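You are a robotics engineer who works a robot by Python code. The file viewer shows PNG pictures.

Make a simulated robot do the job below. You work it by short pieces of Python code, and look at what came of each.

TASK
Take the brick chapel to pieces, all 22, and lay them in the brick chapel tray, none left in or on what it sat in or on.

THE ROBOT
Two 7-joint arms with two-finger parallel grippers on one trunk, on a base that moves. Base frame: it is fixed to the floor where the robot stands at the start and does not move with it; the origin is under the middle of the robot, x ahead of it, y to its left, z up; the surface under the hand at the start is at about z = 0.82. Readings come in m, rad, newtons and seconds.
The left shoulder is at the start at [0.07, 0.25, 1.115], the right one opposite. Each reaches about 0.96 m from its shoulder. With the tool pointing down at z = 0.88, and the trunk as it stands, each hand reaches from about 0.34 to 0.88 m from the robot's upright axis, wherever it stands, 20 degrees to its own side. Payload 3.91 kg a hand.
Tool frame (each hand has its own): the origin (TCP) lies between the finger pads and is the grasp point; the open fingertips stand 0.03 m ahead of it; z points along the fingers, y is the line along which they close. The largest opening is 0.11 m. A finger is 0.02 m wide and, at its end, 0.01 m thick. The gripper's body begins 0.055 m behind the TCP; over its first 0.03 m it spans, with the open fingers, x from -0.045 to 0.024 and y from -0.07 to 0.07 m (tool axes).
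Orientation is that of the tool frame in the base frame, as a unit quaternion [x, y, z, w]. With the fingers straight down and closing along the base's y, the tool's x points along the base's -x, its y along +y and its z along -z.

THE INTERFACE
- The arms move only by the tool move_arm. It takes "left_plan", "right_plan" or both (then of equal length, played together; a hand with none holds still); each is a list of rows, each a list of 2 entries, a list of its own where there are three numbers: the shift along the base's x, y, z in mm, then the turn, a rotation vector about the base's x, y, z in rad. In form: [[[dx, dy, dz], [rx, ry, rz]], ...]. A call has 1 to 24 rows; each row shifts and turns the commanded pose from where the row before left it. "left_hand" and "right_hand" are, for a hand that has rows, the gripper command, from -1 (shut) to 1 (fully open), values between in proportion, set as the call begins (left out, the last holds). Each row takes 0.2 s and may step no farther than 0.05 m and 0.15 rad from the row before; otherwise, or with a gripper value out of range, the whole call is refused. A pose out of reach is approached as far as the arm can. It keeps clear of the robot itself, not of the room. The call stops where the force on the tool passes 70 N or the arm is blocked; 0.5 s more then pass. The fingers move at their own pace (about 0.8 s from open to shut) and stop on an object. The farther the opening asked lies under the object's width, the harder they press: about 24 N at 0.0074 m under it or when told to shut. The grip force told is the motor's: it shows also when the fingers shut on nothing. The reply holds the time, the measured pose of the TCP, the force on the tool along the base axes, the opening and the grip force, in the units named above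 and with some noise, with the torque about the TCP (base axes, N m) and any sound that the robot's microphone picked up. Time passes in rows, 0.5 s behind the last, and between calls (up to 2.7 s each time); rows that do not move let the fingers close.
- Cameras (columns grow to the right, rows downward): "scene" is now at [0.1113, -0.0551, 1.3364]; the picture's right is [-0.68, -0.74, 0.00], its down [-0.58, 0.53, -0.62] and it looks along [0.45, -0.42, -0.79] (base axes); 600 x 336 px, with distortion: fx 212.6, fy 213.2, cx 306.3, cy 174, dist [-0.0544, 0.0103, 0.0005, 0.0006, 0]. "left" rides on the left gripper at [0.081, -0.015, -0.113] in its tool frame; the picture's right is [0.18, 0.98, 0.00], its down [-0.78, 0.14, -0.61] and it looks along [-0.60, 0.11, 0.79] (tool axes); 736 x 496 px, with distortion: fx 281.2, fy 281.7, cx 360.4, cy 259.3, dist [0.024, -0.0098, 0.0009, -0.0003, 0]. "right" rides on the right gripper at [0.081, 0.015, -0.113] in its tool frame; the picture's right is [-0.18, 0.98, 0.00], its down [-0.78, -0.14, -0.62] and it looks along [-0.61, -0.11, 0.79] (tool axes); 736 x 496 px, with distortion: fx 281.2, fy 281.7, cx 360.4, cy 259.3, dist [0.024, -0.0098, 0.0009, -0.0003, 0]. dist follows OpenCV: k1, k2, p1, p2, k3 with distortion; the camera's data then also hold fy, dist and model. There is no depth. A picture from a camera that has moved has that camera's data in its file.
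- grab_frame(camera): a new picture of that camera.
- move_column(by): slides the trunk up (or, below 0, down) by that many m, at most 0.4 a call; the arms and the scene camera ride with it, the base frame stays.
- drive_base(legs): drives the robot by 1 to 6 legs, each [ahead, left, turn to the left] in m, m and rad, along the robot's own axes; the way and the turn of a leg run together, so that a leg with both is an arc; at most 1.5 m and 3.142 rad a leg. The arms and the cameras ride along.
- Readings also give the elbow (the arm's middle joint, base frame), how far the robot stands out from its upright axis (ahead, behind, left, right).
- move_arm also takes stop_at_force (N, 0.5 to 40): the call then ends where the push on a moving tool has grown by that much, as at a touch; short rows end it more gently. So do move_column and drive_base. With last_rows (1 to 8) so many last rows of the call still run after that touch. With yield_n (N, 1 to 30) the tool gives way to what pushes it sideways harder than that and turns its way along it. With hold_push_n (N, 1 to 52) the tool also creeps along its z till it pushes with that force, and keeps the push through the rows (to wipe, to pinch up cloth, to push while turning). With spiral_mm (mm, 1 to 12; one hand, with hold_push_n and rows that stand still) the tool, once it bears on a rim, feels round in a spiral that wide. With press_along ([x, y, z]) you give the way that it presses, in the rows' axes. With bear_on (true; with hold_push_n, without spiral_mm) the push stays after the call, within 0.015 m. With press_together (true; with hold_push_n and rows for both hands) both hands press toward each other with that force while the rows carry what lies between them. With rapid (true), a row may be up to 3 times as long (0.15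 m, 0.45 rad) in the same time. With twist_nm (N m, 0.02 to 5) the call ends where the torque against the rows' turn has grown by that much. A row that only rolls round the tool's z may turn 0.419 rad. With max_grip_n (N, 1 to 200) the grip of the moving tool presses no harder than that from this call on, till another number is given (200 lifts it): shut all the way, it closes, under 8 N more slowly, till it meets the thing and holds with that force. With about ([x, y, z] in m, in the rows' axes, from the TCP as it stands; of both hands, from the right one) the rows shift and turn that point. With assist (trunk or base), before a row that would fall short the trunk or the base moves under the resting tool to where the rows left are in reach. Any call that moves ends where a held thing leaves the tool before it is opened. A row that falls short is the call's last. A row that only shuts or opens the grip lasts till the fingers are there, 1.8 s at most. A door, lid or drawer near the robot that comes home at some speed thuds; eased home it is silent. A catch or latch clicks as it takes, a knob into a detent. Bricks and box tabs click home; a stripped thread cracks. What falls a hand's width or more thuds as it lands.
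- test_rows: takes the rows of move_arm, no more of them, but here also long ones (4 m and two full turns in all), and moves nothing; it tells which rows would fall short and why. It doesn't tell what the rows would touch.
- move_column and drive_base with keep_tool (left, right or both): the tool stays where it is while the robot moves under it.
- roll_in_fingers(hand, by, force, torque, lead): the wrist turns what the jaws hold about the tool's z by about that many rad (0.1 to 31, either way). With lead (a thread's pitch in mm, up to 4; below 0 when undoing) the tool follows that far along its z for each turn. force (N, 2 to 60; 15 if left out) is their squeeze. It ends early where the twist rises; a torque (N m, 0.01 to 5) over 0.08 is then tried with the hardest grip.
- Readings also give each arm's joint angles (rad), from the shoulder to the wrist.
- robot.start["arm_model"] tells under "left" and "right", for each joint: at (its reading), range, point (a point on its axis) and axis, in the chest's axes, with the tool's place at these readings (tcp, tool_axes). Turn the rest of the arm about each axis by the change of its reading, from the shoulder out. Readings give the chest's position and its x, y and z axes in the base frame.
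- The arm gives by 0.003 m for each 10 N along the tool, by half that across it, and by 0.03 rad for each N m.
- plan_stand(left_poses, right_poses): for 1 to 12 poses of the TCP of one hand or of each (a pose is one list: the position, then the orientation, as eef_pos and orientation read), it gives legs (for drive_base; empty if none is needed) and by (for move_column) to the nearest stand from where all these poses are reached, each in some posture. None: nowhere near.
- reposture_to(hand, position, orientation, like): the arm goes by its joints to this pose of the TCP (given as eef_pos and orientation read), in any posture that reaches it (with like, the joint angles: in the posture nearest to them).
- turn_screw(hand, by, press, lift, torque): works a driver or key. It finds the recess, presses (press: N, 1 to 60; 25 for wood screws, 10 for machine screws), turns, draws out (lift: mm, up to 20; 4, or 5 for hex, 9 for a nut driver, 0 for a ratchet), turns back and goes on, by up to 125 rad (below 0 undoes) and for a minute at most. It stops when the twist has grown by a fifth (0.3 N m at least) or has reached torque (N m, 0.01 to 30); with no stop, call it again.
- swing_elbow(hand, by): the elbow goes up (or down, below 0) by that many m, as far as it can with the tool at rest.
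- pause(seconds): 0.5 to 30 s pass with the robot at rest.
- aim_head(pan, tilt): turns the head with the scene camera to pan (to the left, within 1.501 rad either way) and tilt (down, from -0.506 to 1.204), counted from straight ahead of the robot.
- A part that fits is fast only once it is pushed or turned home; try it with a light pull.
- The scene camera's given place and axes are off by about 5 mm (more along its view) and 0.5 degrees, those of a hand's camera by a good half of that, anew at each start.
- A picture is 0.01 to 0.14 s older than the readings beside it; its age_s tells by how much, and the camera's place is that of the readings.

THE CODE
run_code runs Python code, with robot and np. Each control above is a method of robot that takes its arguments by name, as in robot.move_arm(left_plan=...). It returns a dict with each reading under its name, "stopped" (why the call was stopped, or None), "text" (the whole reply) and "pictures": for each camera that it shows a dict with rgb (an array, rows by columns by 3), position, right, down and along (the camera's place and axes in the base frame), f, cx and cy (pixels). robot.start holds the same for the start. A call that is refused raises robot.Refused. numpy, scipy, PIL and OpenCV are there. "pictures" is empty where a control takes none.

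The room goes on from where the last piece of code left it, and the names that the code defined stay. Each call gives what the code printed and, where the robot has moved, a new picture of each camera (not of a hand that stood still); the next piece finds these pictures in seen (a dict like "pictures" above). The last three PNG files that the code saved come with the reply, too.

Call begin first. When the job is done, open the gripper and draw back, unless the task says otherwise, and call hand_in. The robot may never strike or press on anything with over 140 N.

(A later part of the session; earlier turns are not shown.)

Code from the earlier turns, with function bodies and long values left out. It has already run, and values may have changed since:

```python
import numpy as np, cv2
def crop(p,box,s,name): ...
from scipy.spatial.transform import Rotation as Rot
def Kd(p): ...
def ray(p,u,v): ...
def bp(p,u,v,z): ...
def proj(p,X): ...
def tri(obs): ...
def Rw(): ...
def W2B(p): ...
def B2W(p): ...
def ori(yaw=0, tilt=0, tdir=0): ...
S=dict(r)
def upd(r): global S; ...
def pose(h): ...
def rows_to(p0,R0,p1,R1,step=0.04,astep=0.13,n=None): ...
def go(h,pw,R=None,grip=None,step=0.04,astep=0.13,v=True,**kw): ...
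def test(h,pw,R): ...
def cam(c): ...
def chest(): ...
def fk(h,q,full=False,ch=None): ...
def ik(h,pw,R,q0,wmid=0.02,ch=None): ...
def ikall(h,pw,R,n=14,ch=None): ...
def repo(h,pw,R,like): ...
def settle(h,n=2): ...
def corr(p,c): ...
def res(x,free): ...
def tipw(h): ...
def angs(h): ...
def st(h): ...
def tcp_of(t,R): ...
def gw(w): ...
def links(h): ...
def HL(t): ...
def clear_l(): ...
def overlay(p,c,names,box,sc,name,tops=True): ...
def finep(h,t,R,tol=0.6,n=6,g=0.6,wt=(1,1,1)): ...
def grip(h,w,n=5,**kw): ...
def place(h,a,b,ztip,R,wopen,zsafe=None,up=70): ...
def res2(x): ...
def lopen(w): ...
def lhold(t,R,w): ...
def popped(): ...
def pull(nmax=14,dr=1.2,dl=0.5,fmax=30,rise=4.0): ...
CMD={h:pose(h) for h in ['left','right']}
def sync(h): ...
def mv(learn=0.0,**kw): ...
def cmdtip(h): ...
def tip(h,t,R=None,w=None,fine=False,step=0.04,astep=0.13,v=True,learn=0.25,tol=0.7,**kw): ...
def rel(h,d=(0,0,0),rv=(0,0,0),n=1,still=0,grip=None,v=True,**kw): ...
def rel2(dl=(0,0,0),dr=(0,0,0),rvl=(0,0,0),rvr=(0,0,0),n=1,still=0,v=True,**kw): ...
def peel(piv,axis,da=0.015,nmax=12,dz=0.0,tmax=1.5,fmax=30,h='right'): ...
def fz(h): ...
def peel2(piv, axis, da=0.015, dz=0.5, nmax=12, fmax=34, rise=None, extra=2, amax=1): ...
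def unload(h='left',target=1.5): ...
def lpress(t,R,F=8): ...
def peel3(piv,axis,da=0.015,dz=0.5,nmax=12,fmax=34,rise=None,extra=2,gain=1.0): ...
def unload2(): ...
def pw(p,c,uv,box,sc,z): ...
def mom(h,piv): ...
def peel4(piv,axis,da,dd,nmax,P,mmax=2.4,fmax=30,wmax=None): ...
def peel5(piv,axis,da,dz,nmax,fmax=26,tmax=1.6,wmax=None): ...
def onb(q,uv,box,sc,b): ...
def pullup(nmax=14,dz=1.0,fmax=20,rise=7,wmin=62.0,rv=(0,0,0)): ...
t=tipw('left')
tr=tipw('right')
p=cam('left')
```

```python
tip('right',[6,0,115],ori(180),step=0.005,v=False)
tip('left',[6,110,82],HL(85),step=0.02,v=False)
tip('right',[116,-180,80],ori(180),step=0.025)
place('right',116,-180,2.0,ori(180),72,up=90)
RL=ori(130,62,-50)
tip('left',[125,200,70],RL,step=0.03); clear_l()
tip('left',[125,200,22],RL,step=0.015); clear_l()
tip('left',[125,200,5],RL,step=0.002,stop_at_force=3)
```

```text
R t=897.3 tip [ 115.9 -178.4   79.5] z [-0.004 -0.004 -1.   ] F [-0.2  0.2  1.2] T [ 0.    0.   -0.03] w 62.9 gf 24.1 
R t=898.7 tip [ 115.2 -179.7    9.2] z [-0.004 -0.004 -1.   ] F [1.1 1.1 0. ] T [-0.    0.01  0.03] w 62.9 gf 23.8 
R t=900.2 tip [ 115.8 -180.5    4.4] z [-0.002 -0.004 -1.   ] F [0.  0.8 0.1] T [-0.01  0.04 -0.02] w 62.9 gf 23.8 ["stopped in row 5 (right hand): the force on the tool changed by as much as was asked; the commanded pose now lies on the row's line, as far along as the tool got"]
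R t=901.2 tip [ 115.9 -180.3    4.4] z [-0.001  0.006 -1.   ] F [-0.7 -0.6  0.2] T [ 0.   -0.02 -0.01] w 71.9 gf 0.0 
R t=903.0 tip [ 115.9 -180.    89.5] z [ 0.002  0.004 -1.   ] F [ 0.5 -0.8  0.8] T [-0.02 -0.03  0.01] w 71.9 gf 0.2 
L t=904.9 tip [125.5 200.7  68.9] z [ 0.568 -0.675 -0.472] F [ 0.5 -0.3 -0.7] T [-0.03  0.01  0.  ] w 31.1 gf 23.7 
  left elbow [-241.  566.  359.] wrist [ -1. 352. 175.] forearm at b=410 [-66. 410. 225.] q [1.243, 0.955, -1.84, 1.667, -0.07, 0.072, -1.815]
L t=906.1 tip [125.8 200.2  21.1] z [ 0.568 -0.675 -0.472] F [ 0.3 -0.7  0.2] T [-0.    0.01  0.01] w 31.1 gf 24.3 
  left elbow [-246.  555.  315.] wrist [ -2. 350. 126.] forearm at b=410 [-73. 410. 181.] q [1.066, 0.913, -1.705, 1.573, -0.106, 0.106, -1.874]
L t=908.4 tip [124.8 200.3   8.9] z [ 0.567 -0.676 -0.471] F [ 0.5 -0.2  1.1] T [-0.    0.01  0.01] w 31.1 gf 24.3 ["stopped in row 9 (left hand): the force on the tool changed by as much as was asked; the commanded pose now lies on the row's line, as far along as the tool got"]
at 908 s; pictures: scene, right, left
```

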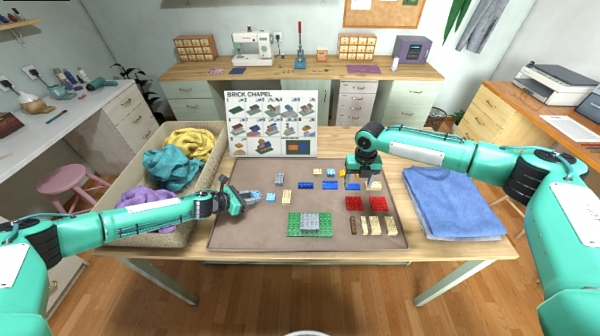

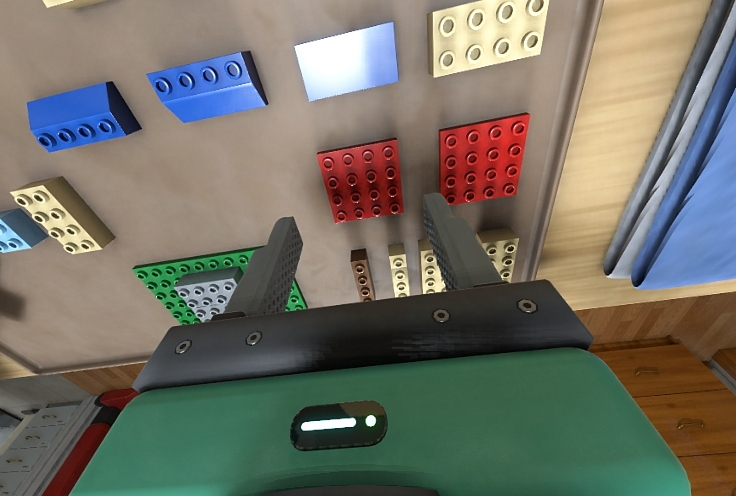

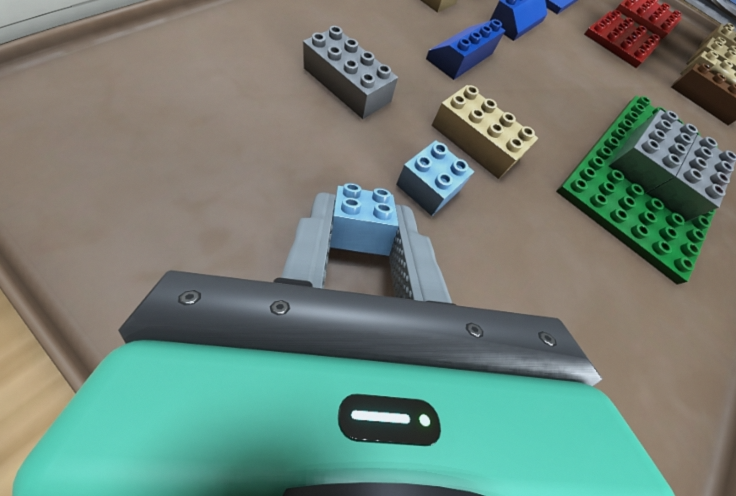

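```python
rel('left',(0,0,0.8),still=1,v=False)
grip('left',44,n=4)
t=tipw('left'); tip('left',[t[0]-2,t[1]+3,35],RL,step=0.008,v=False)
tip('left',[t[0]-5,t[1]+5,75],RL,step=0.02)
p=cam('left'); crop(p,(150,30,600,360),2,'left_c.png')
tip('left',[10,130,70],HL(62),step=0.03); clear_l()
tip('right',[60,-60,90],ori(90),v=False)
tip('right',[22,-5,60],ori(0),w=80,fine=True)
pr=cam('right'); crop(pr,(200,30,540,300),3,'right_c.png')
```

```text
L t=910.0 tip [125.3 200.2  10.5] z [ 0.566 -0.675 -0.474] F [ 0.3 -0.  -0.5] T [-0.    0.01 -0.02] w 44.3 gf 0.1 
L t=912.0 tip [121.6 204.1  74.5] z [ 0.565 -0.674 -0.476] F [-0.3  0.8  1.2] T [-0.01  0.01 -0.02] w 44.3 gf 0.1 
L t=913.7 tip [ 10.5 131.3  69.1] z [ 0.001 -0.886 -0.464] F [-0.4 -0.3  0.3] T [-0.02 -0.    0.01] w 44.3 gf 0.1 
  left elbow [-213.  547.  374.] wrist [  7. 327. 173.] forearm at b=410 [-76. 410. 249.] q [1.335, 0.88, -1.974, 1.648, -0.291, 0.63, -1.89]
R t=924.0 tip [22.2 -4.9 58.6] z [-0.002 -0.002 -1.   ] F [-0.1  0.1 -0.5] T [0.   0.   0.01] w 80.1 gf 0.0
at 924 s; pictures: scene, right, left, left_c.png, right_c.png
```

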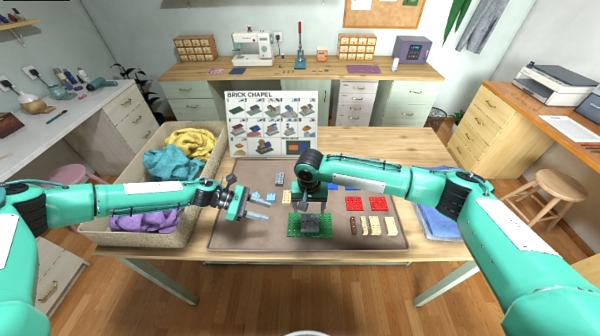

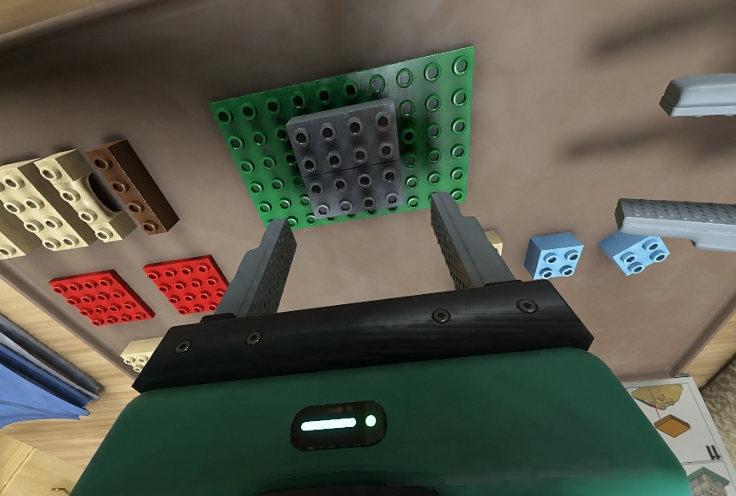

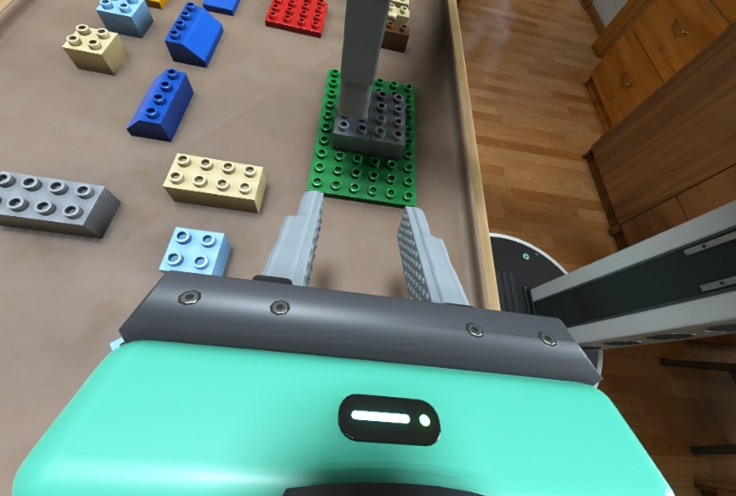

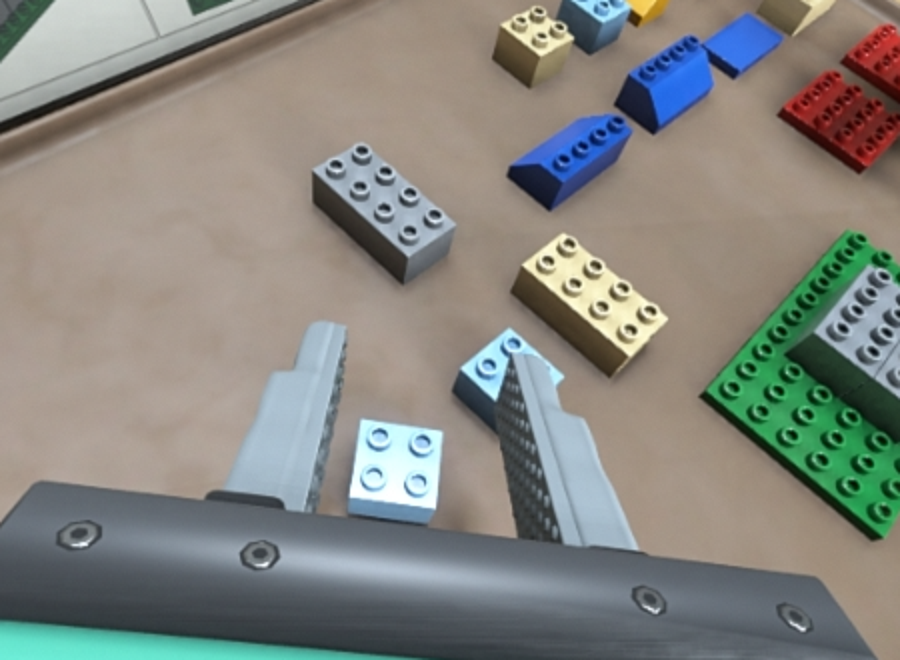

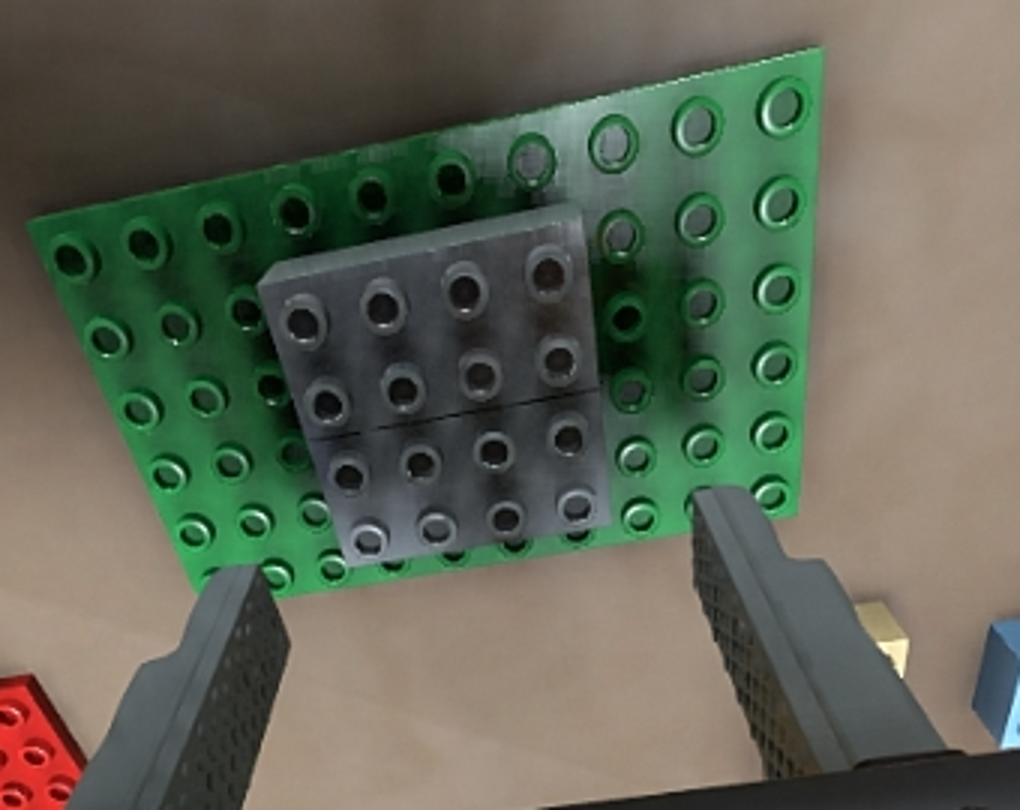

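```python
box=(200,30,540,300)
for n,uv,z in [('gA near right',(259,285),25.6),('gA near left',(581,221),25.6),('seam right',(308,440),25.6),('seam left',(597,389),25.6),('gB far right',(347,567),25.6),('gB far left',(610,525),25.6),('pl near right',(27,220),6.4),('pl near left',(824,48),6.4),('pl far left',(798,516),6.4)]:
    print(n,pw(pr,'right',uv,box,3,z))
```

```text
gA near right [-25.7 -40.5  25.6]
gA near left [-26.1  22.4  25.6]
seam right [  5.8 -40.3  25.6]
seam left [ 5.5 22.7 25.6]
gB far right [ 37.9 -40.5  25.6]
gB far left [37.5 23.  25.6]
pl near right [-41.7 -88.5   6.4]
pl near left [-42.9  71.    6.4]
pl far left [53.7 72.2  6.4]
at 924 s; pictures: none, as the robot has not moved
```

```python
tip('left',[10,58,45],HL(62),w=18,step=0.02,fine=True); clear_l()
tip('left',[10,58,26],HL(62),step=0.006,v=False)
lpress([10,58,12],HL(62),F=9)
tip('right',[22,-8.8,36],ori(0),w=76,step=0.008,fine=True)
pr=cam('right'); crop(pr,(220,60,560,300),3,'right_c.png')
p=cam('left'); crop(p,(220,60,520,300),3,'left_c.png')
```

```text
L t=929.5 tip [10.3 59.3 43.8] z [-0.002 -0.883 -0.47 ] F [0.6 0.5 0.7] T [-0.01 -0.    0.02] w 18.0 gf 0.0 
  left elbow [-176.  504.  351.] wrist [  8. 253. 149.] forearm at b=410 [-107.  410.  275.] q [1.292, 0.73, -1.974, 1.625, -0.281, 0.499, -1.868]
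L t=932.8 tip [10.5 57.1 19. ] z [ 0.003 -0.884 -0.468] F [-0.1 -0.2 -0.5] T [ 0.04 -0.   -0.04] w 18.0 gf 0.0 ["stopped in row 8 (left hand): the force on the tool changed by as much as was asked; the commanded pose now lies on the row's line, as far along as the tool got"]
L t=934.7 tip [10.  58.3 19.3] z [ 0.005 -0.888 -0.459] F [ 0.3 -0.7  9.7] T [-0.23  0.11  0.02] w 17.9 gf 0.0 
R t=940.2 tip [22.7 -9.6 36.7] z [-0.004  0.004 -1.   ] F [ 0.1  0.  -0.1] T [ 0.02 -0.02  0.  ] w 76.1 gf 0.0
at 940 s; pictures: scene, right, left, right_c.png, left_c.png
```

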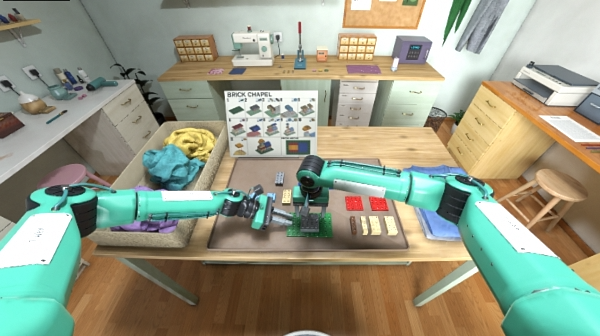

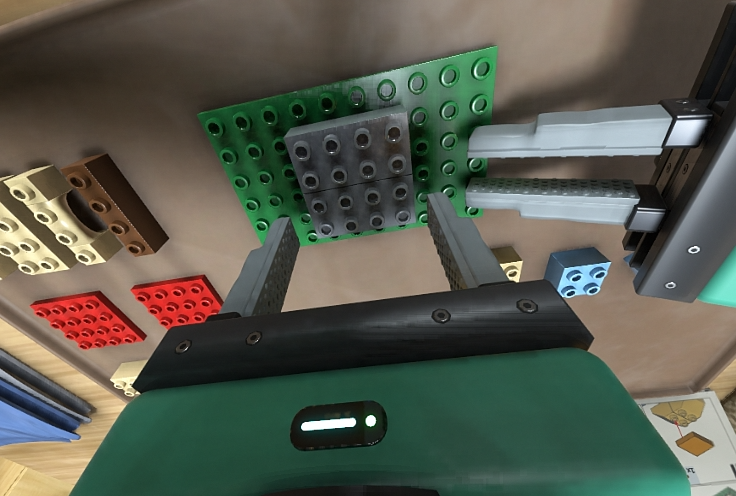

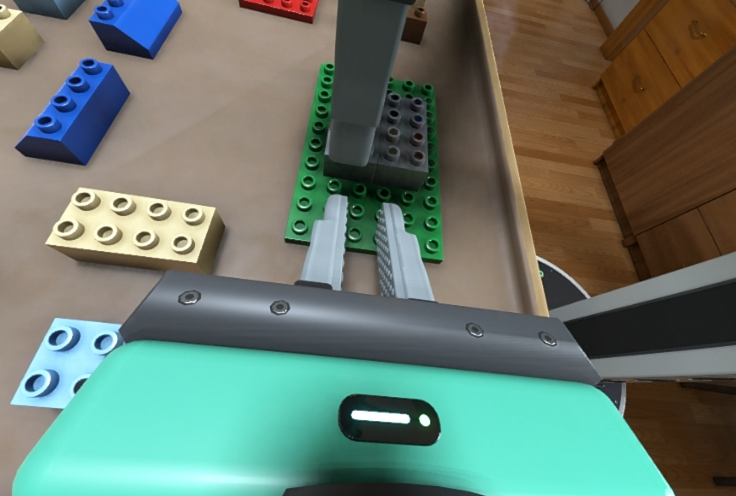

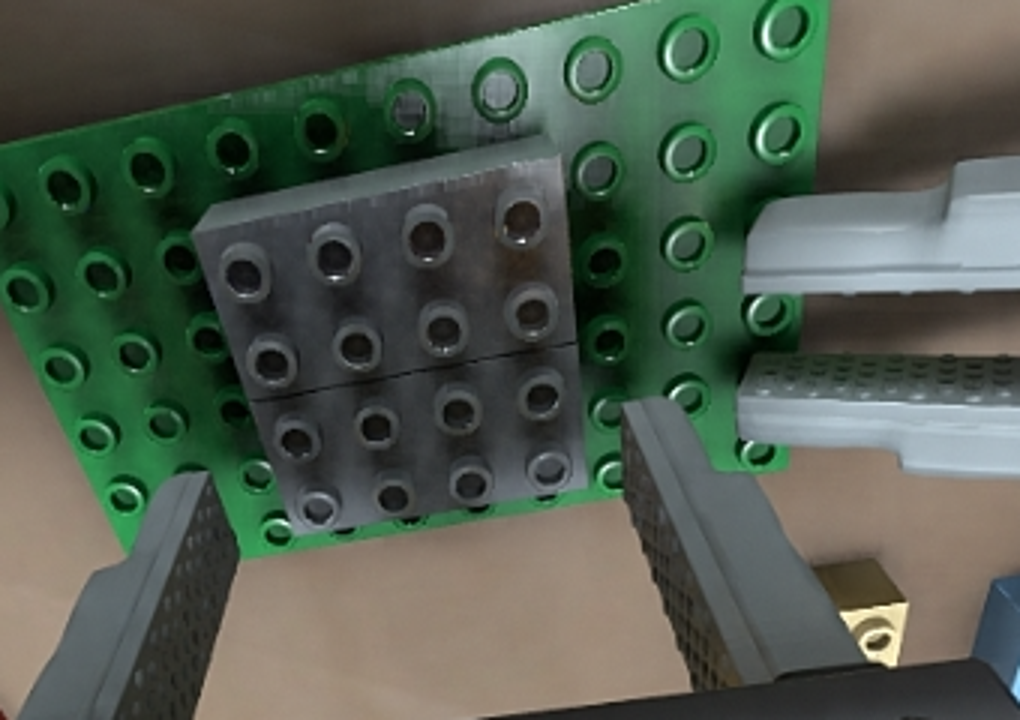

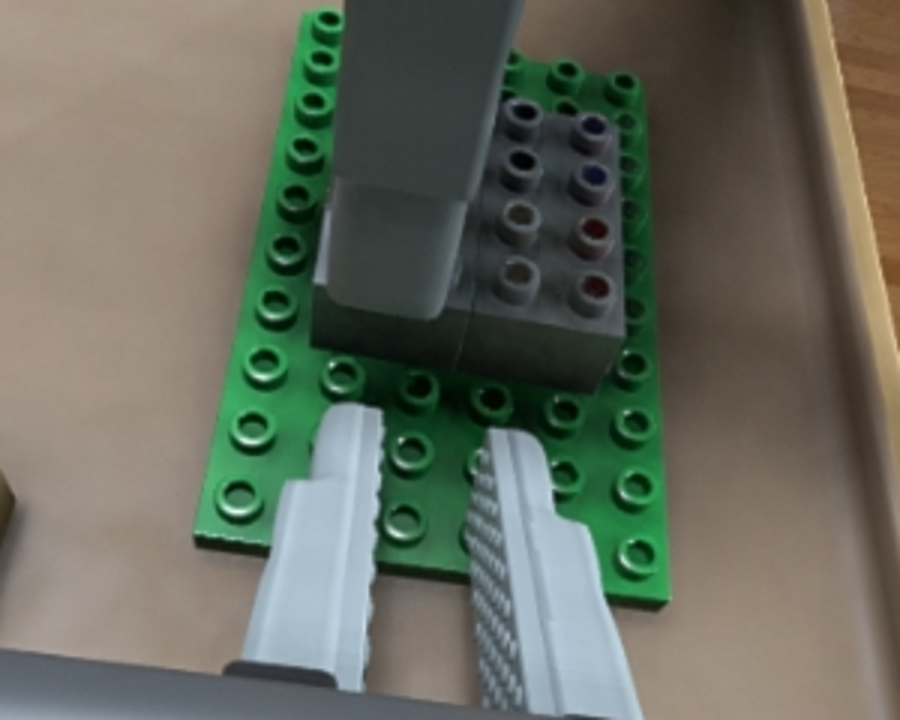

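```python
tip('right',[21.5,-8.8,13.5],ori(0),step=0.003,stop_at_force=4)
grip('right',0,n=6); st('left')
assert 62<S['right_grip_width']*1000<64.5
tot=peel2([21.6,-40.5,6.4],(1,0,0),da=0.02,dz=0.35,nmax=8,fmax=26,extra=5)
p=cam('left'); crop(p,(220,60,520,300),3,'left_c.png')
```

```text
R t=942.3 tip [20.8 -7.7 14.3] z [ 0.004  0.004 -1.   ] F [0.1 0.2 0.2] T [-0.01 -0.02  0.01] w 76.1 gf 0.1 
R t=943.9 tip [20.8 -7.5 13.9] z [ 0.003  0.006 -1.   ] F [ 2.3  0.4 -0.3] T [-0.04  0.05 -0.08] w 62.6 gf 24.8 
L t=943.9 tip [ 9.7 58.4 19.2] z [ 0.001 -0.889 -0.458] F [-0.5 -0.5  9.5] T [-0.22  0.12  0.  ] w 18.0 gf 0.0 
R t=944.5 tip [20.8 -7.7 14. ] z [ 0.005  0.009 -1.   ] F [ 1.5  3.3 -1.5] T [-0.44 -0.11 -0.02] w 62.6 gf 24.2 
      left tip [ 9.9 58.5 19.3] Fz 9.5
R t=945.1 tip [19.8 -7.5 13.4] z [ 0.003  0.023 -1.   ] F [-0.3  3.7 -3. ] T [-0.36 -0.09  0.01] w 62.6 gf 24.1 ['heard: pop']
      left tip [ 9.7 58.6 19.2] Fz 10.3
R t=945.8 tip [21.5 -8.6 14. ] z [ 0.005  0.049 -0.999] F [-0.8 -0.6 -4.5] T [-0.32 -0.1   0.07] w 62.6 gf 24.3 
      left tip [ 9.8 57.8 19.4] Fz 7.5
R t=946.4 tip [21.4 -8.7 17.7] z [ 0.003  0.079 -0.997] F [ 0.3 -0.9 -3. ] T [-0.18  0.01 -0.02] w 62.6 gf 24.2 
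      left tip [ 9.5 57.8 19.4] Fz 10.9
R t=947.1 tip [ 20.9 -10.   17.6] z [ 0.005  0.099 -0.995] F [-0.3 -2.  -3. ] T [-0.15 -0.02  0.02] w 62.6 gf 24.1 
      left tip [ 9.6 57.9 19.4] Fz 9.2
R t=947.6 tip [21.1 -9.1 18.9] z [ 0.005  0.115 -0.993] F [ 1.1 -1.6 -1.8] T [-0.05 -0.02 -0.02] w 62.6 gf 23.4 
      left tip [ 9.5 57.9 19.4] Fz 10.7
R t=948.1 tip [22.3 -8.5 20.2] z [ 0.006  0.139 -0.99 ] F [ 1.  -2.  -1.6] T [-0.09 -0.04  0.04] w 62.6 gf 23.9 
      left tip [10.  55.9 18.7] Fz 10.5
R t=948.7 tip [ 20.9 -10.6  20.9] z [ 0.004  0.163 -0.987] F [ 1.5  0.5 -1.6] T [ 0.02 -0.03 -0.01] w 62.6 gf 23.9 
      left tip [10.1 56.3 18.8] Fz 10.1
at 949 s; pictures: scene, right, left_c.png
```

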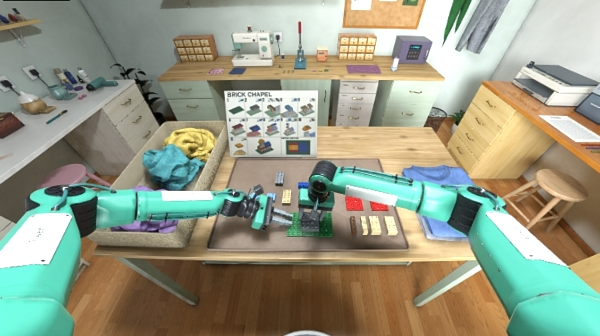

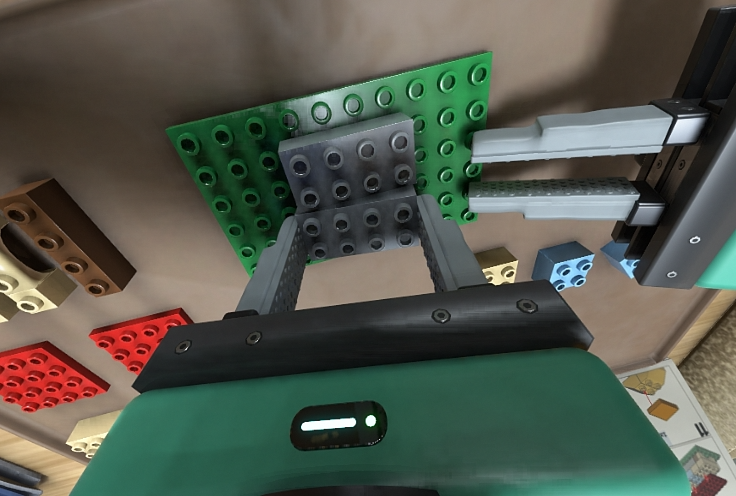

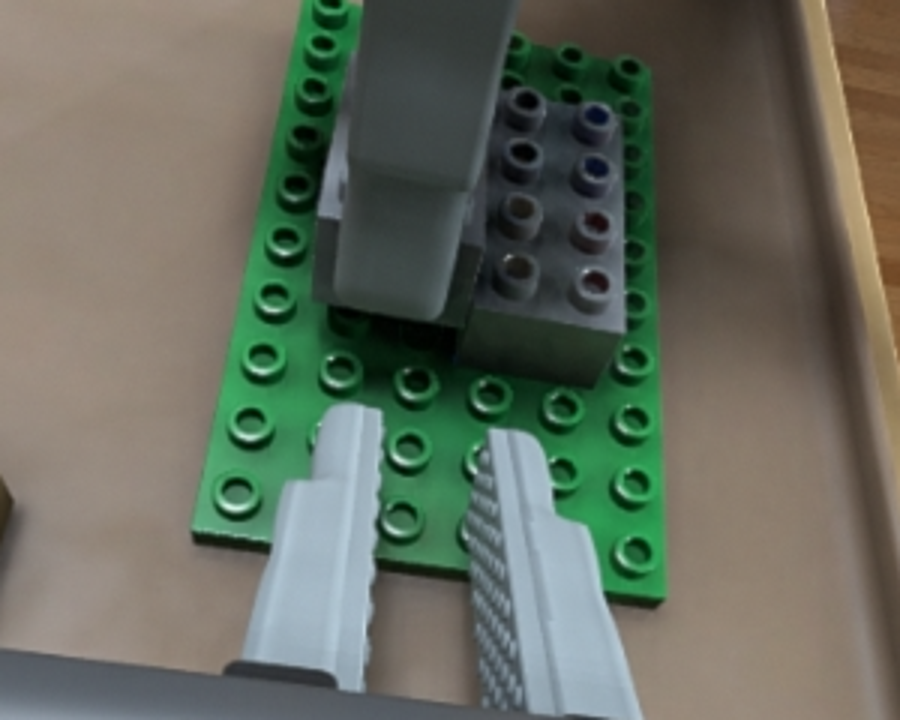

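```python
def roll(piv,da,n,dz=0,P=14,fmax=20):
    for i in range(n):
        rv=np.array([1.,0,0])*da
        tcp=B2W(CMD['right'][0])*1000; r_=tcp-np.array(piv)
        d=Rot.from_rotvec(rv).apply(r_)-r_+[0,0,dz]
        dl=float(np.clip(-0.22*(P-fz('left')),-1.5,1.5))
        rel2((0,0,dl),d,rvr=rv,still=1,v=False); st('right')
        print('      left tip',np.round(tipw('left'),1),'Fz %.1f'%fz('left'))
        if np.linalg.norm(S['right_contact_force'])>fmax or S['stopped']: break
roll([21.6,-40.5,7.5],0.03,4,dz=-0.5)
p=cam('left'); crop(p,(220,40,520,280),3,'left_c.png')
```

```text
R t=949.2 tip [21.8 -9.8 21.2] z [ 0.007  0.191 -0.982] F [ 0.8  0.3 -1.7] T [ 0.06 -0.06  0.02] w 62.6 gf 23.5 
      left tip [10.1 56.3 18.6] Fz 10.8
R t=949.9 tip [19.8 -9.9 22.1] z [ 0.005  0.222 -0.975] F [ 0.7  0.6 -2.3] T [ 0.03 -0.   -0.03] w 62.6 gf 23.8 
      left tip [10.  56.4 18.6] Fz 11.5
R t=950.6 tip [ 22.2 -12.1  23.1] z [ 0.004  0.246 -0.969] F [ 0.1 -0.5  0.4] T [-0.04  0.01 -0.02] w 62.6 gf 23.8 
      left tip [ 9.9 56.1 18.4] Fz 11.6
R t=951.2 tip [ 21.7 -11.5  22.5] z [-0.002  0.279 -0.96 ] F [-0.5  0.6 -0.2] T [ 0.01 -0.01 -0.01] w 62.6 gf 23.9 
      left tip [ 9.8 56.  18.4] Fz 14.4
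at 951 s; pictures: scene, right, left_c.png
```

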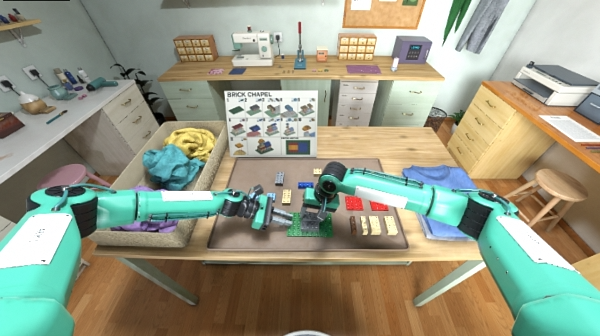

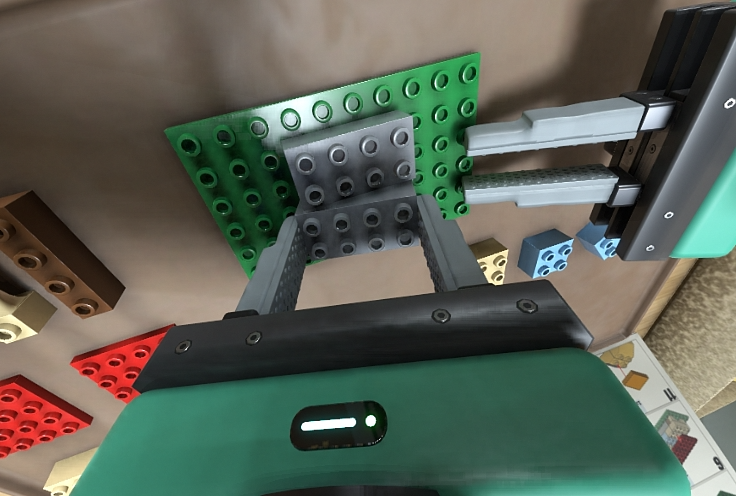

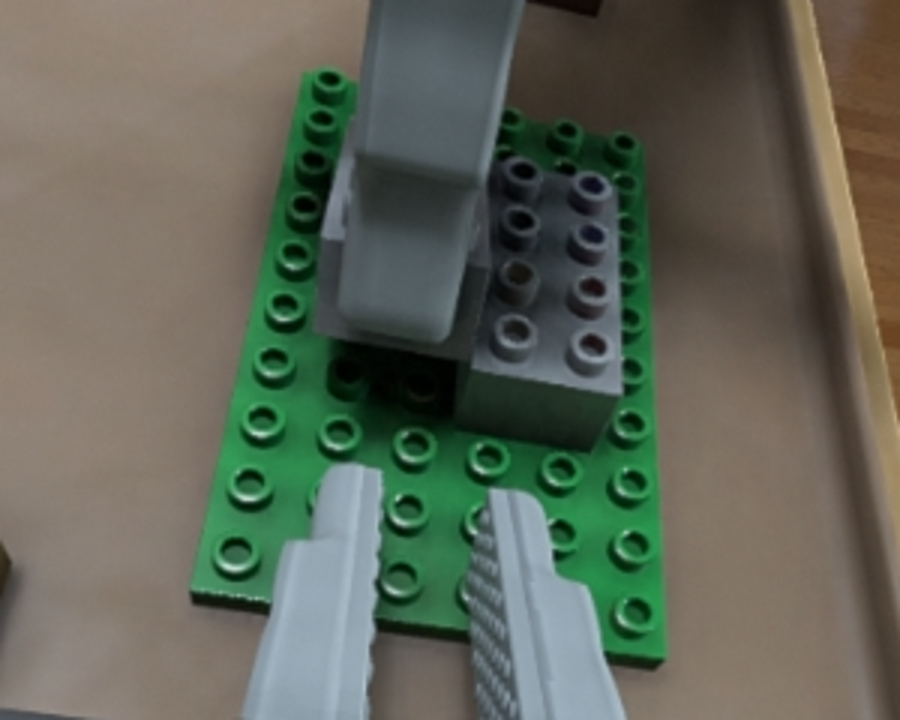

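```python
for i in range(4):
    rel('right',(0.5,0,2.0),still=1)
    if fz('right')<-3: break
st('left')
p=cam('left'); crop(p,(220,40,520,280),3,'left_c.png')
```

```text
R t=951.7 tip [ 22.4 -12.9  25.5] z [-0.002  0.279 -0.96 ] F [-0.7 -0.1  0.3] T [0.01 0.01 0.02] w 62.6 gf 24.2 
R t=952.3 tip [ 21.8 -10.9  27.4] z [-0.002  0.279 -0.96 ] F [ 0.2  0.1 -0.4] T [-0.03 -0.01  0.05] w 62.6 gf 23.9 
R t=952.8 tip [ 21.8 -13.1  29.1] z [-0.002  0.279 -0.96 ] F [ 0.4 -0.3 -0.5] T [0.01 0.02 0.  ] w 62.6 gf 23.9 
R t=953.4 tip [ 23.1 -11.3  31.3] z [-0.002  0.279 -0.96 ] F [-0.6  0.1  0. ] T [-0.    0.02  0.01] w 62.6 gf 23.3 
L t=953.4 tip [ 9.9 55.9 18.4] z [-0.    -0.889 -0.457] F [ 0.1  1.7 14.5] T [-0.33  0.17  0.  ] w 18.3 gf 0.4
at 953 s; pictures: scene, right, left_c.png
```

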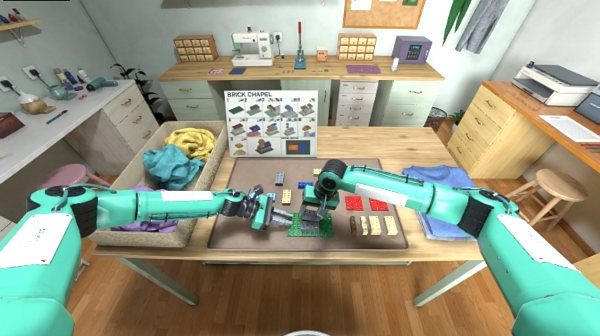

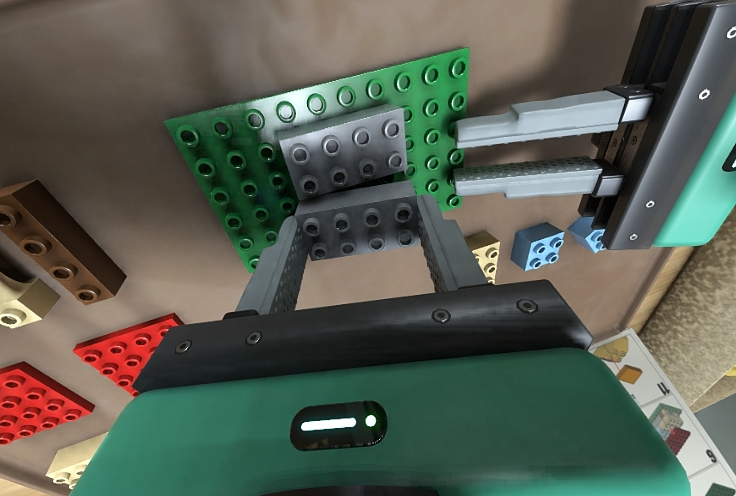

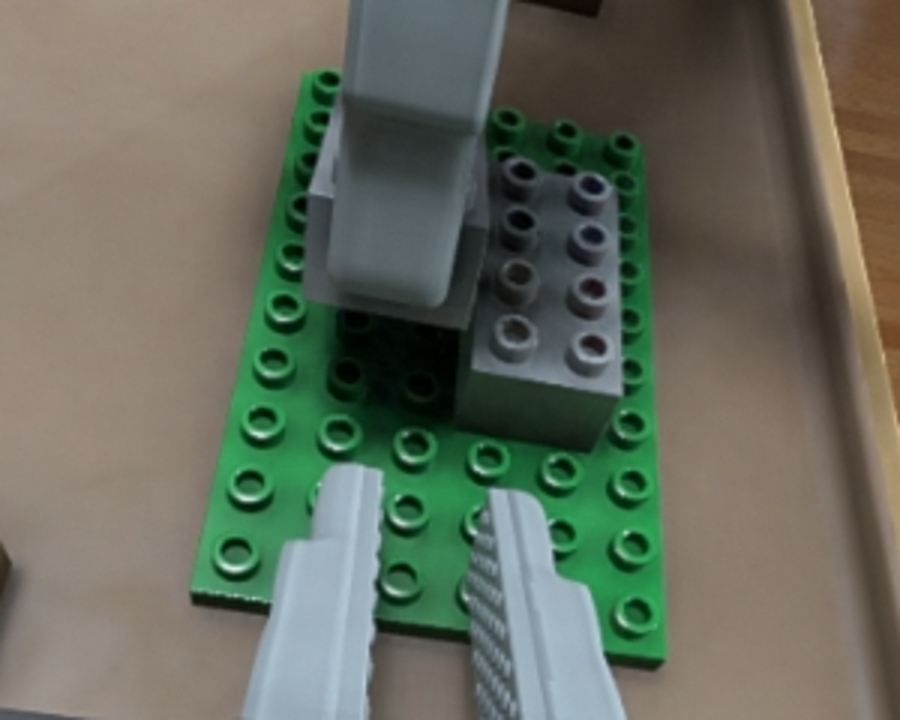

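```python
tip('right',[28,-14,55],pose('right')[1],step=0.008,v=False)
tip('right',[60,-50,65],ori(0),v=False)
place('right',108,-92,7.5,ori(0),72,up=65)
tip('right',[-10,-10,42],ori(0),w=76,step=0.03,fine=True); st('left')
pr=cam('right'); crop(pr,(220,100,560,340),3,'right_c.png')
p=cam('left'); crop(p,(220,40,520,280),3,'left_c.png')
```

```text
R t=957.6 tip [106.1 -91.3  15.3] z [ 0.002 -0.002 -1.   ] F [-0.5 -0.5  0.8] T [ 0.   -0.01 -0.02] w 62.6 gf 23.8 
R t=959.3 tip [108.1 -91.6   7.3] z [ 0.002 -0.002 -1.   ] F [ 0.6 -0.7 -1.1] T [-0.    0.02 -0.01] w 62.6 gf 23.8 ["stopped in row 6 (right hand): the force on the tool changed by as much as was asked; the commanded pose now lies on the row's line, as far along as the tool got"]
R t=960.6 tip [108.2 -91.3   7.1] z [ 0.  0. -1.] F [-0.   0.2  0.5] T [-0.02 -0.   -0.02] w 71.4 gf 0.2 
R t=962.4 tip [109.2 -92.   64.9] z [-0.001  0.006 -1.   ] F [ 0.4 -0.1  0.3] T [ 0.01  0.04 -0.02] w 71.4 gf 0.0 
R t=968.0 tip [-8.9 -9.4 42.1] z [ 0.  0. -1.] F [ 0.9 -0.4  0.8] T [-0.01  0.02  0.03] w 75.8 gf 0.0 
L t=968.0 tip [10.1 55.9 18.7] z [ 0.003 -0.891 -0.453] F [-0.2 -0.2  3.1] T [-0.1   0.04  0.04] w 18.1 gf 0.0
at 968 s; pictures: scene, right, right_c.png, left_c.png
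```

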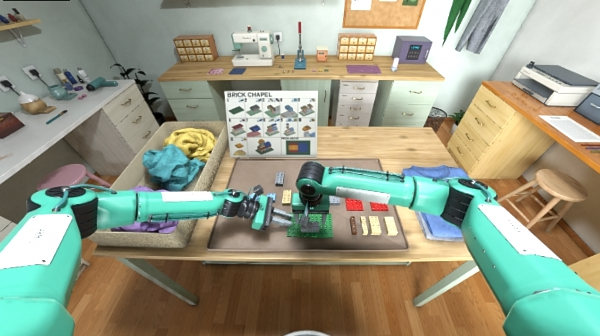

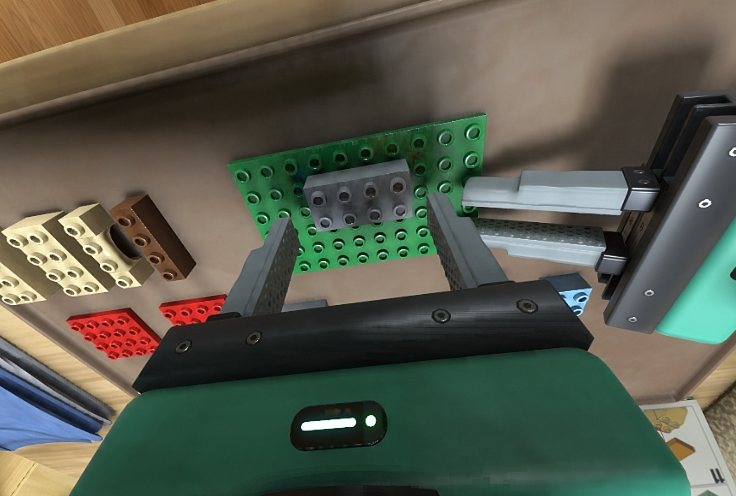

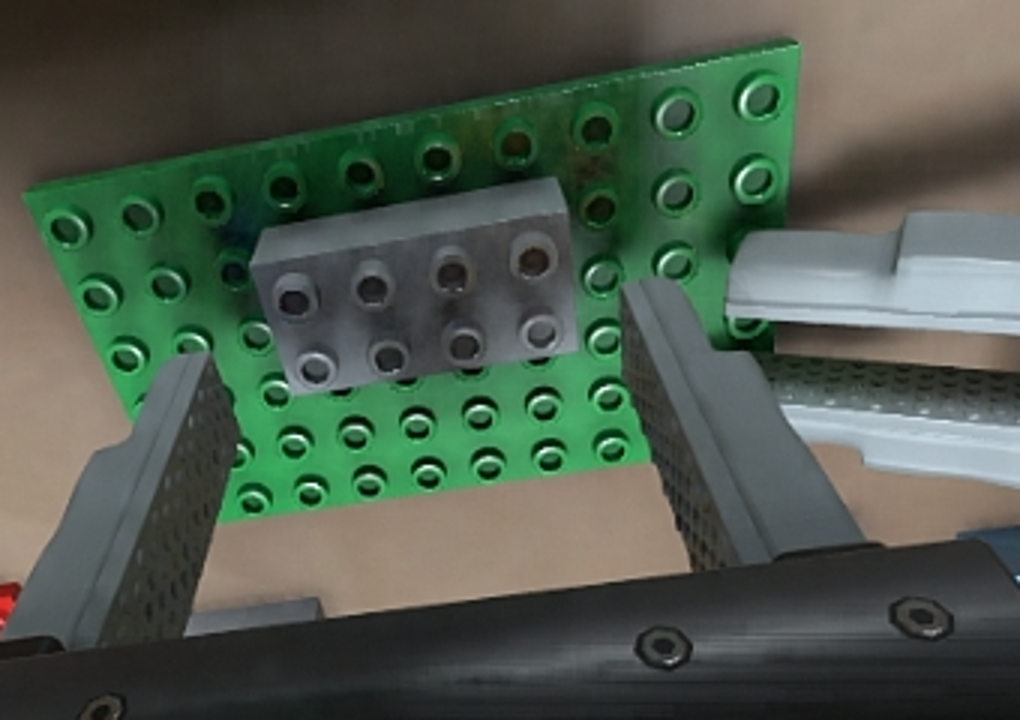

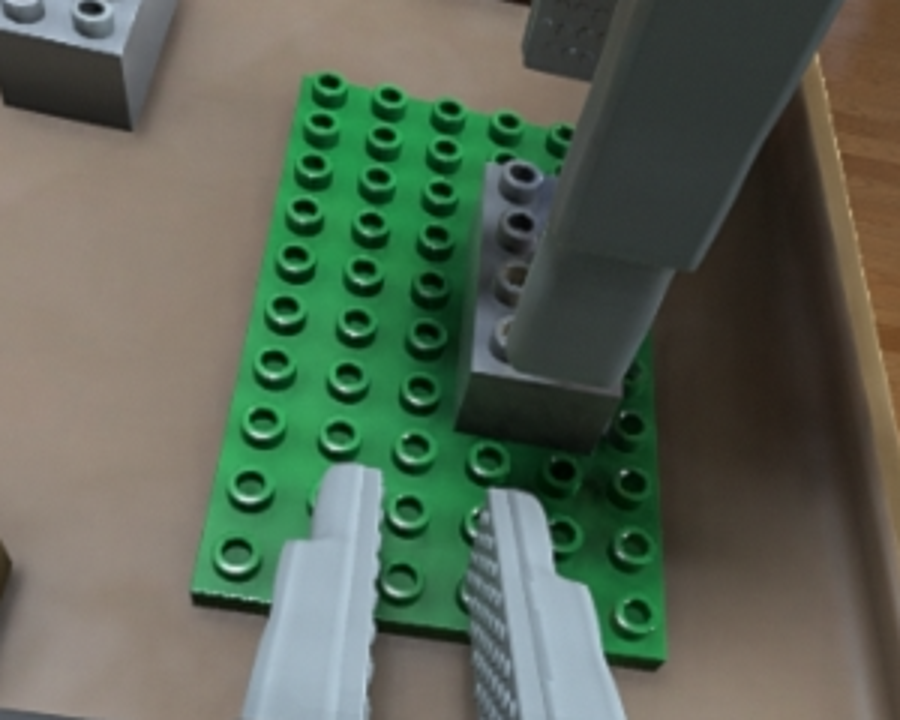

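```python
box=(220,100,560,340)
C=np.array([pw(pr,'right',uv,box,3,25.6) for uv in [(251,266),(567,210),(293,396),(579,350)]]); print(C); c=C.mean(0)
for i in range(4):
    if fz('left')>9: break
    rel('left',(0,0,-1.2),still=1)
tip('right',[c[0]-0.8,c[1],32],ori(0),step=0.005,v=False)
tip('right',[c[0]-0.8,c[1],13.5],ori(0),step=0.003,stop_at_force=4)
grip('right',0,n=6); st('left')
assert 62<S['right_grip_width']*1000<64.5
piv=[c[0],c[1]-31.8,6.4]
tot=peel2(piv,(1,0,0),da=0.02,dz=0.25,nmax=7,fmax=26,extra=7)
piv[2]=7.5
roll(piv,0.03,5,dz=0)
p=cam('left'); crop(p,(220,40,520,280),3,'left_c.png')
```

```text
[[-26.5 -40.9  25.6]
 [-26.8  22.7  25.6]
 [  4.9 -40.9  25.6]
 [  4.6  23.1  25.6]]
L t=968.5 tip [10.2 55.5 18.6] z [ 0.003 -0.892 -0.453] F [-0.1 -0.4  5.6] T [-0.1   0.06  0.02] w 17.9 gf 0.1 
L t=969.0 tip [10.2 55.7 18.5] z [-0.001 -0.892 -0.453] F [ 0.4 -0.7  7.5] T [-0.17  0.07  0.  ] w 17.8 gf 0.0 
L t=969.5 tip [10.3 56.3 19. ] z [-0.002 -0.894 -0.448] F [ 0.6 -0.7  9.6] T [-0.21  0.08  0.03] w 17.8 gf 0.0 
R t=972.5 tip [-11.6  -7.9  15.3] z [ 0.  0. -1.] F [-0.7 -0.1 -0.1] T [-0.02 -0.02  0.  ] w 75.8 gf 0.1 
R t=974.0 tip [-11.4  -8.   15.4] z [-0.002  0.002 -1.   ] F [ 1.1 -1.   0.3] T [-0.02 -0.   -0.05] w 62.5 gf 23.8 
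L t=974.0 tip [10.5 56.3 18.9] z [-0.001 -0.894 -0.448] F [-0.   0.2  9.4] T [-0.21  0.15  0.01] w 17.8 gf 0.2 
R t=974.6 tip [-11.4  -8.1  15.5] z [-0.003  0.006 -1.   ] F [ 1.3 -0.4 -2. ] T [-0.44 -0.07 -0.01] w 62.5 gf 23.9 
      left tip [10.7 56.7 18.8] Fz 10.2
R t=975.1 tip [-12.7  -9.3  15.1] z [-0.002  0.032 -0.999] F [ 1.8  0.8 -2.8] T [-0.33 -0.03  0.01] w 62.5 gf 23.9 ['heard: pop']
      left tip [10.7 56.5 18.8] Fz 10.7
R t=975.6 tip [-11.7  -9.2  15.9] z [-0.002  0.052 -0.999] F [ 0.6  1.4 -2.8] T [-0.19 -0.02 -0.02] w 62.5 gf 24.4 
      left tip [10.7 56.5 18.9] Fz 10.6
R t=976.2 tip [-11.6  -9.8  17.9] z [-0.003  0.08  -0.997] F [ 1.3  1.  -2.3] T [ 0.02 -0.07  0.02] w 62.5 gf 23.9 
      left tip [ 9.4 56.4 18.9] Fz 12.5
R t=976.7 tip [-12.7  -9.7  17.9] z [-0.003  0.096 -0.995] F [-0.7  0.5 -2. ] T [0.04 0.01 0.  ] w 62.5 gf 24.0 
      left tip [ 9.8 56.6 19. ] Fz 10.5
R t=977.2 tip [-11.8 -10.4  18.5] z [-0.002  0.126 -0.992] F [ 0.2  0.1 -0.9] T [ 0.02 -0.04 -0.03] w 62.5 gf 24.1 
      left tip [10.5 56.5 18.6] Fz 10.8
R t=977.8 tip [-11.6 -10.4  20.8] z [-0.004  0.138 -0.99 ] F [ 1.6 -0.4 -0.9] T [ 0.05  0.   -0.01] w 62.5 gf 24.6 
      left tip [10.6 56.4 18.7] Fz 11.0
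R t=978.5 tip [-12.4 -10.7  20.5] z [-0.002  0.174 -0.985] F [ 0.3  1.9 -1.7] T [0.09 0.   0.03] w 62.5 gf 24.4 
      left tip [10.4 56.7 18.5] Fz 11.9
R t=978.9 tip [-11.2 -10.9  21.4] z [-0.004  0.204 -0.979] F [ 0.6  1.1 -2.4] T [ 0.07 -0.07  0.03] w 62.5 gf 24.4 
      left tip [10.3 56.6 18.7] Fz 12.5
R t=979.4 tip [-11.5 -10.1  22. ] z [-0.001  0.232 -0.973] F [ 0.9  1.  -2.2] T [ 0.05  0.01 -0.02] w 62.5 gf 24.2 
      left tip [10.9 56.6 18.6] Fz 15.1
R t=980.7 tip [-12.2 -12.4  24.3] z [-0.001  0.255 -0.967] F [ 0.7 -0.9  0.3] T [-0.04  0.03  0.01] w 62.5 gf 23.8 
      left tip [11.  56.4 18.4] Fz 14.8
R t=981.3 tip [-11.1 -12.3  24.2] z [-0.002  0.287 -0.958] F [-0.1 -1.7  1.4] T [-0.03  0.04  0.01] w 62.5 gf 23.8 
      left tip [10.8 56.3 18.4] Fz 12.2
at 981 s; pictures: scene, right, left_c.png
```

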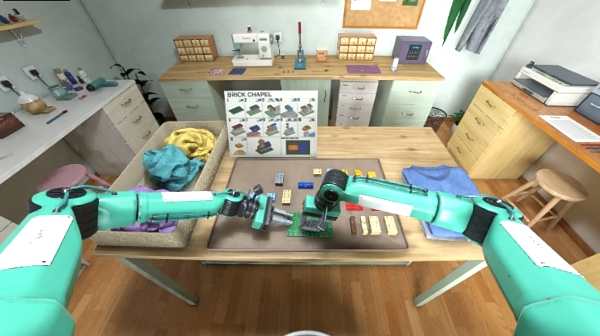

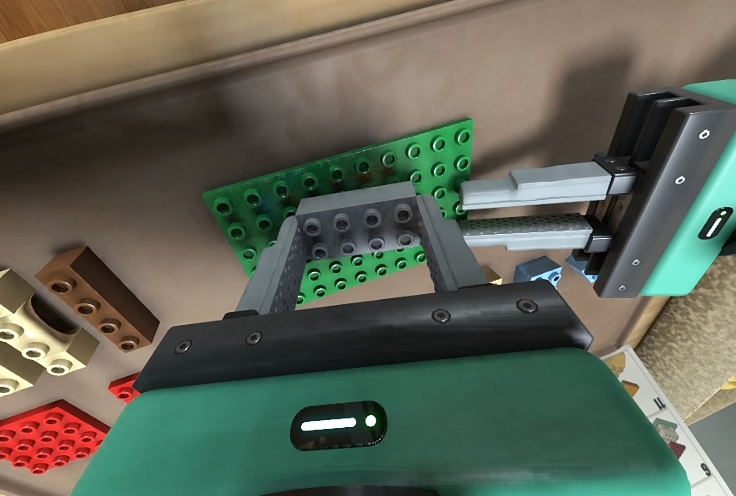

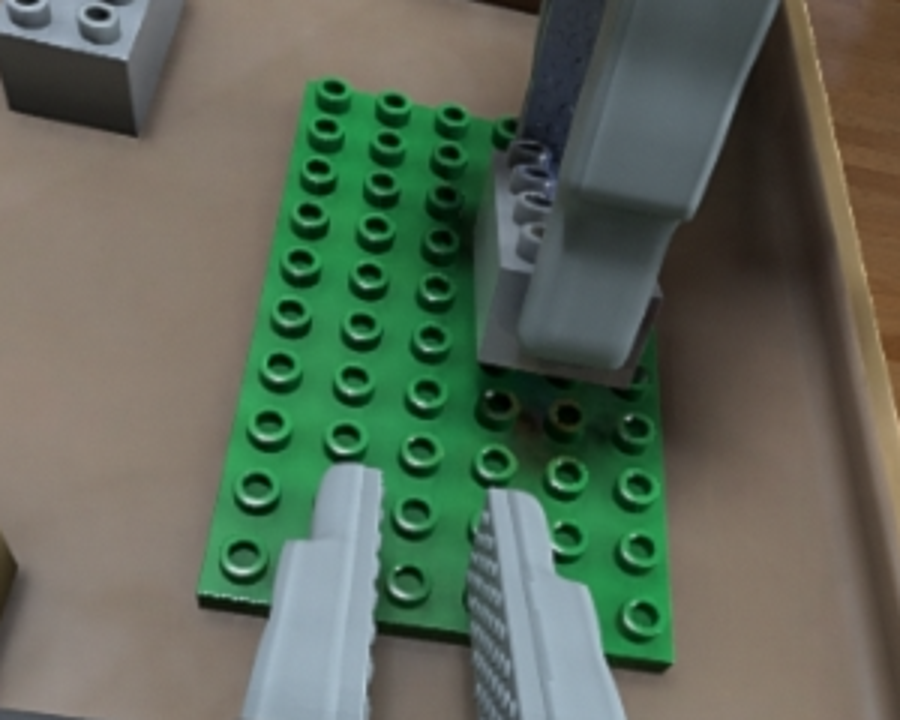

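```python
for i in range(4):
    rel('right',(0,0,2.0),still=1)
    assert fz('right')>-3
p=cam('left'); crop(p,(220,40,520,280),3,'left_c.png')
tip('right',[-8,-14,55],pose('right')[1],step=0.008,v=False)
unload('left',0)
tip('left',[10,60,40],HL(62),step=0.005,v=False)
tip('left',[10,120,110],HL(55),step=0.02)
tip('right',[50,-10,65],ori(0),v=False)
place('right',108,0,9,ori(0),72,up=90)
```

```text
R t=981.9 tip [-10.5 -12.6  26. ] z [-0.     0.289 -0.957] F [ 0.2 -0.5  0.2] T [ 0.01 -0.02 -0.02] w 62.5 gf 24.3 
R t=982.5 tip [-10.9 -11.4  28.8] z [-0.     0.289 -0.957] F [ 0.7 -0.4  0.1] T [0.01 0.01 0.02] w 62.5 gf 23.8 
R t=983.2 tip [-11.9 -11.1  29.5] z [-0.     0.289 -0.957] F [ 0.  -0.9 -0.2] T [ 0.02 -0.03 -0.01] w 62.5 gf 24.9 
R t=983.8 tip [-11.7 -11.2  32. ] z [-0.     0.289 -0.957] F [-0.7 -0.6 -0.4] T [-0.01  0.02  0.01] w 62.5 gf 23.5 
L t=986.3 tip [10.2 56.4 18.8] z [-0.001 -0.89  -0.455] F [ 0.8 -0.2  0.8] T [-0.01  0.03 -0.01] w 18.0 gf 0.2 
L t=989.4 tip [  8.2 120.3 114.1] z [-0.004 -0.828 -0.561] F [-0.   0.1 -0.5] T [-0.02 -0.02  0.01] w 18.0 gf 0.2 
R t=993.0 tip [107.4  -0.3  16.8] z [ 0.  0. -1.] F [-0.1 -0.5  0.7] T [0.02 0.04 0.  ] w 62.5 gf 24.2 
R t=994.8 tip [108.9  -1.7   9. ] z [ 0.  0. -1.] F [ 0.3 -0.3  0.5] T [-0.03 -0.02 -0.01] w 62.5 gf 24.3 ["stopped in row 6 (right hand): the force on the tool changed by as much as was asked; the commanded pose now lies on the row's line, as far along as the tool got"]
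R t=995.8 tip [108.2   1.3   8.4] z [ 0.  0. -1.] F [ 0.1 -0.1 -0.2] T [0.01 0.   0.  ] w 71.8 gf 0.0 
R t=997.7 tip [107.9   3.   89.5] z [-0.     0.002 -1.   ] F [-0.8  0.2 -0.8] T [-0.03  0.    0.02] w 71.8 gf 0.0
at 998 s; pictures: scene, right, left, left_c.png
```

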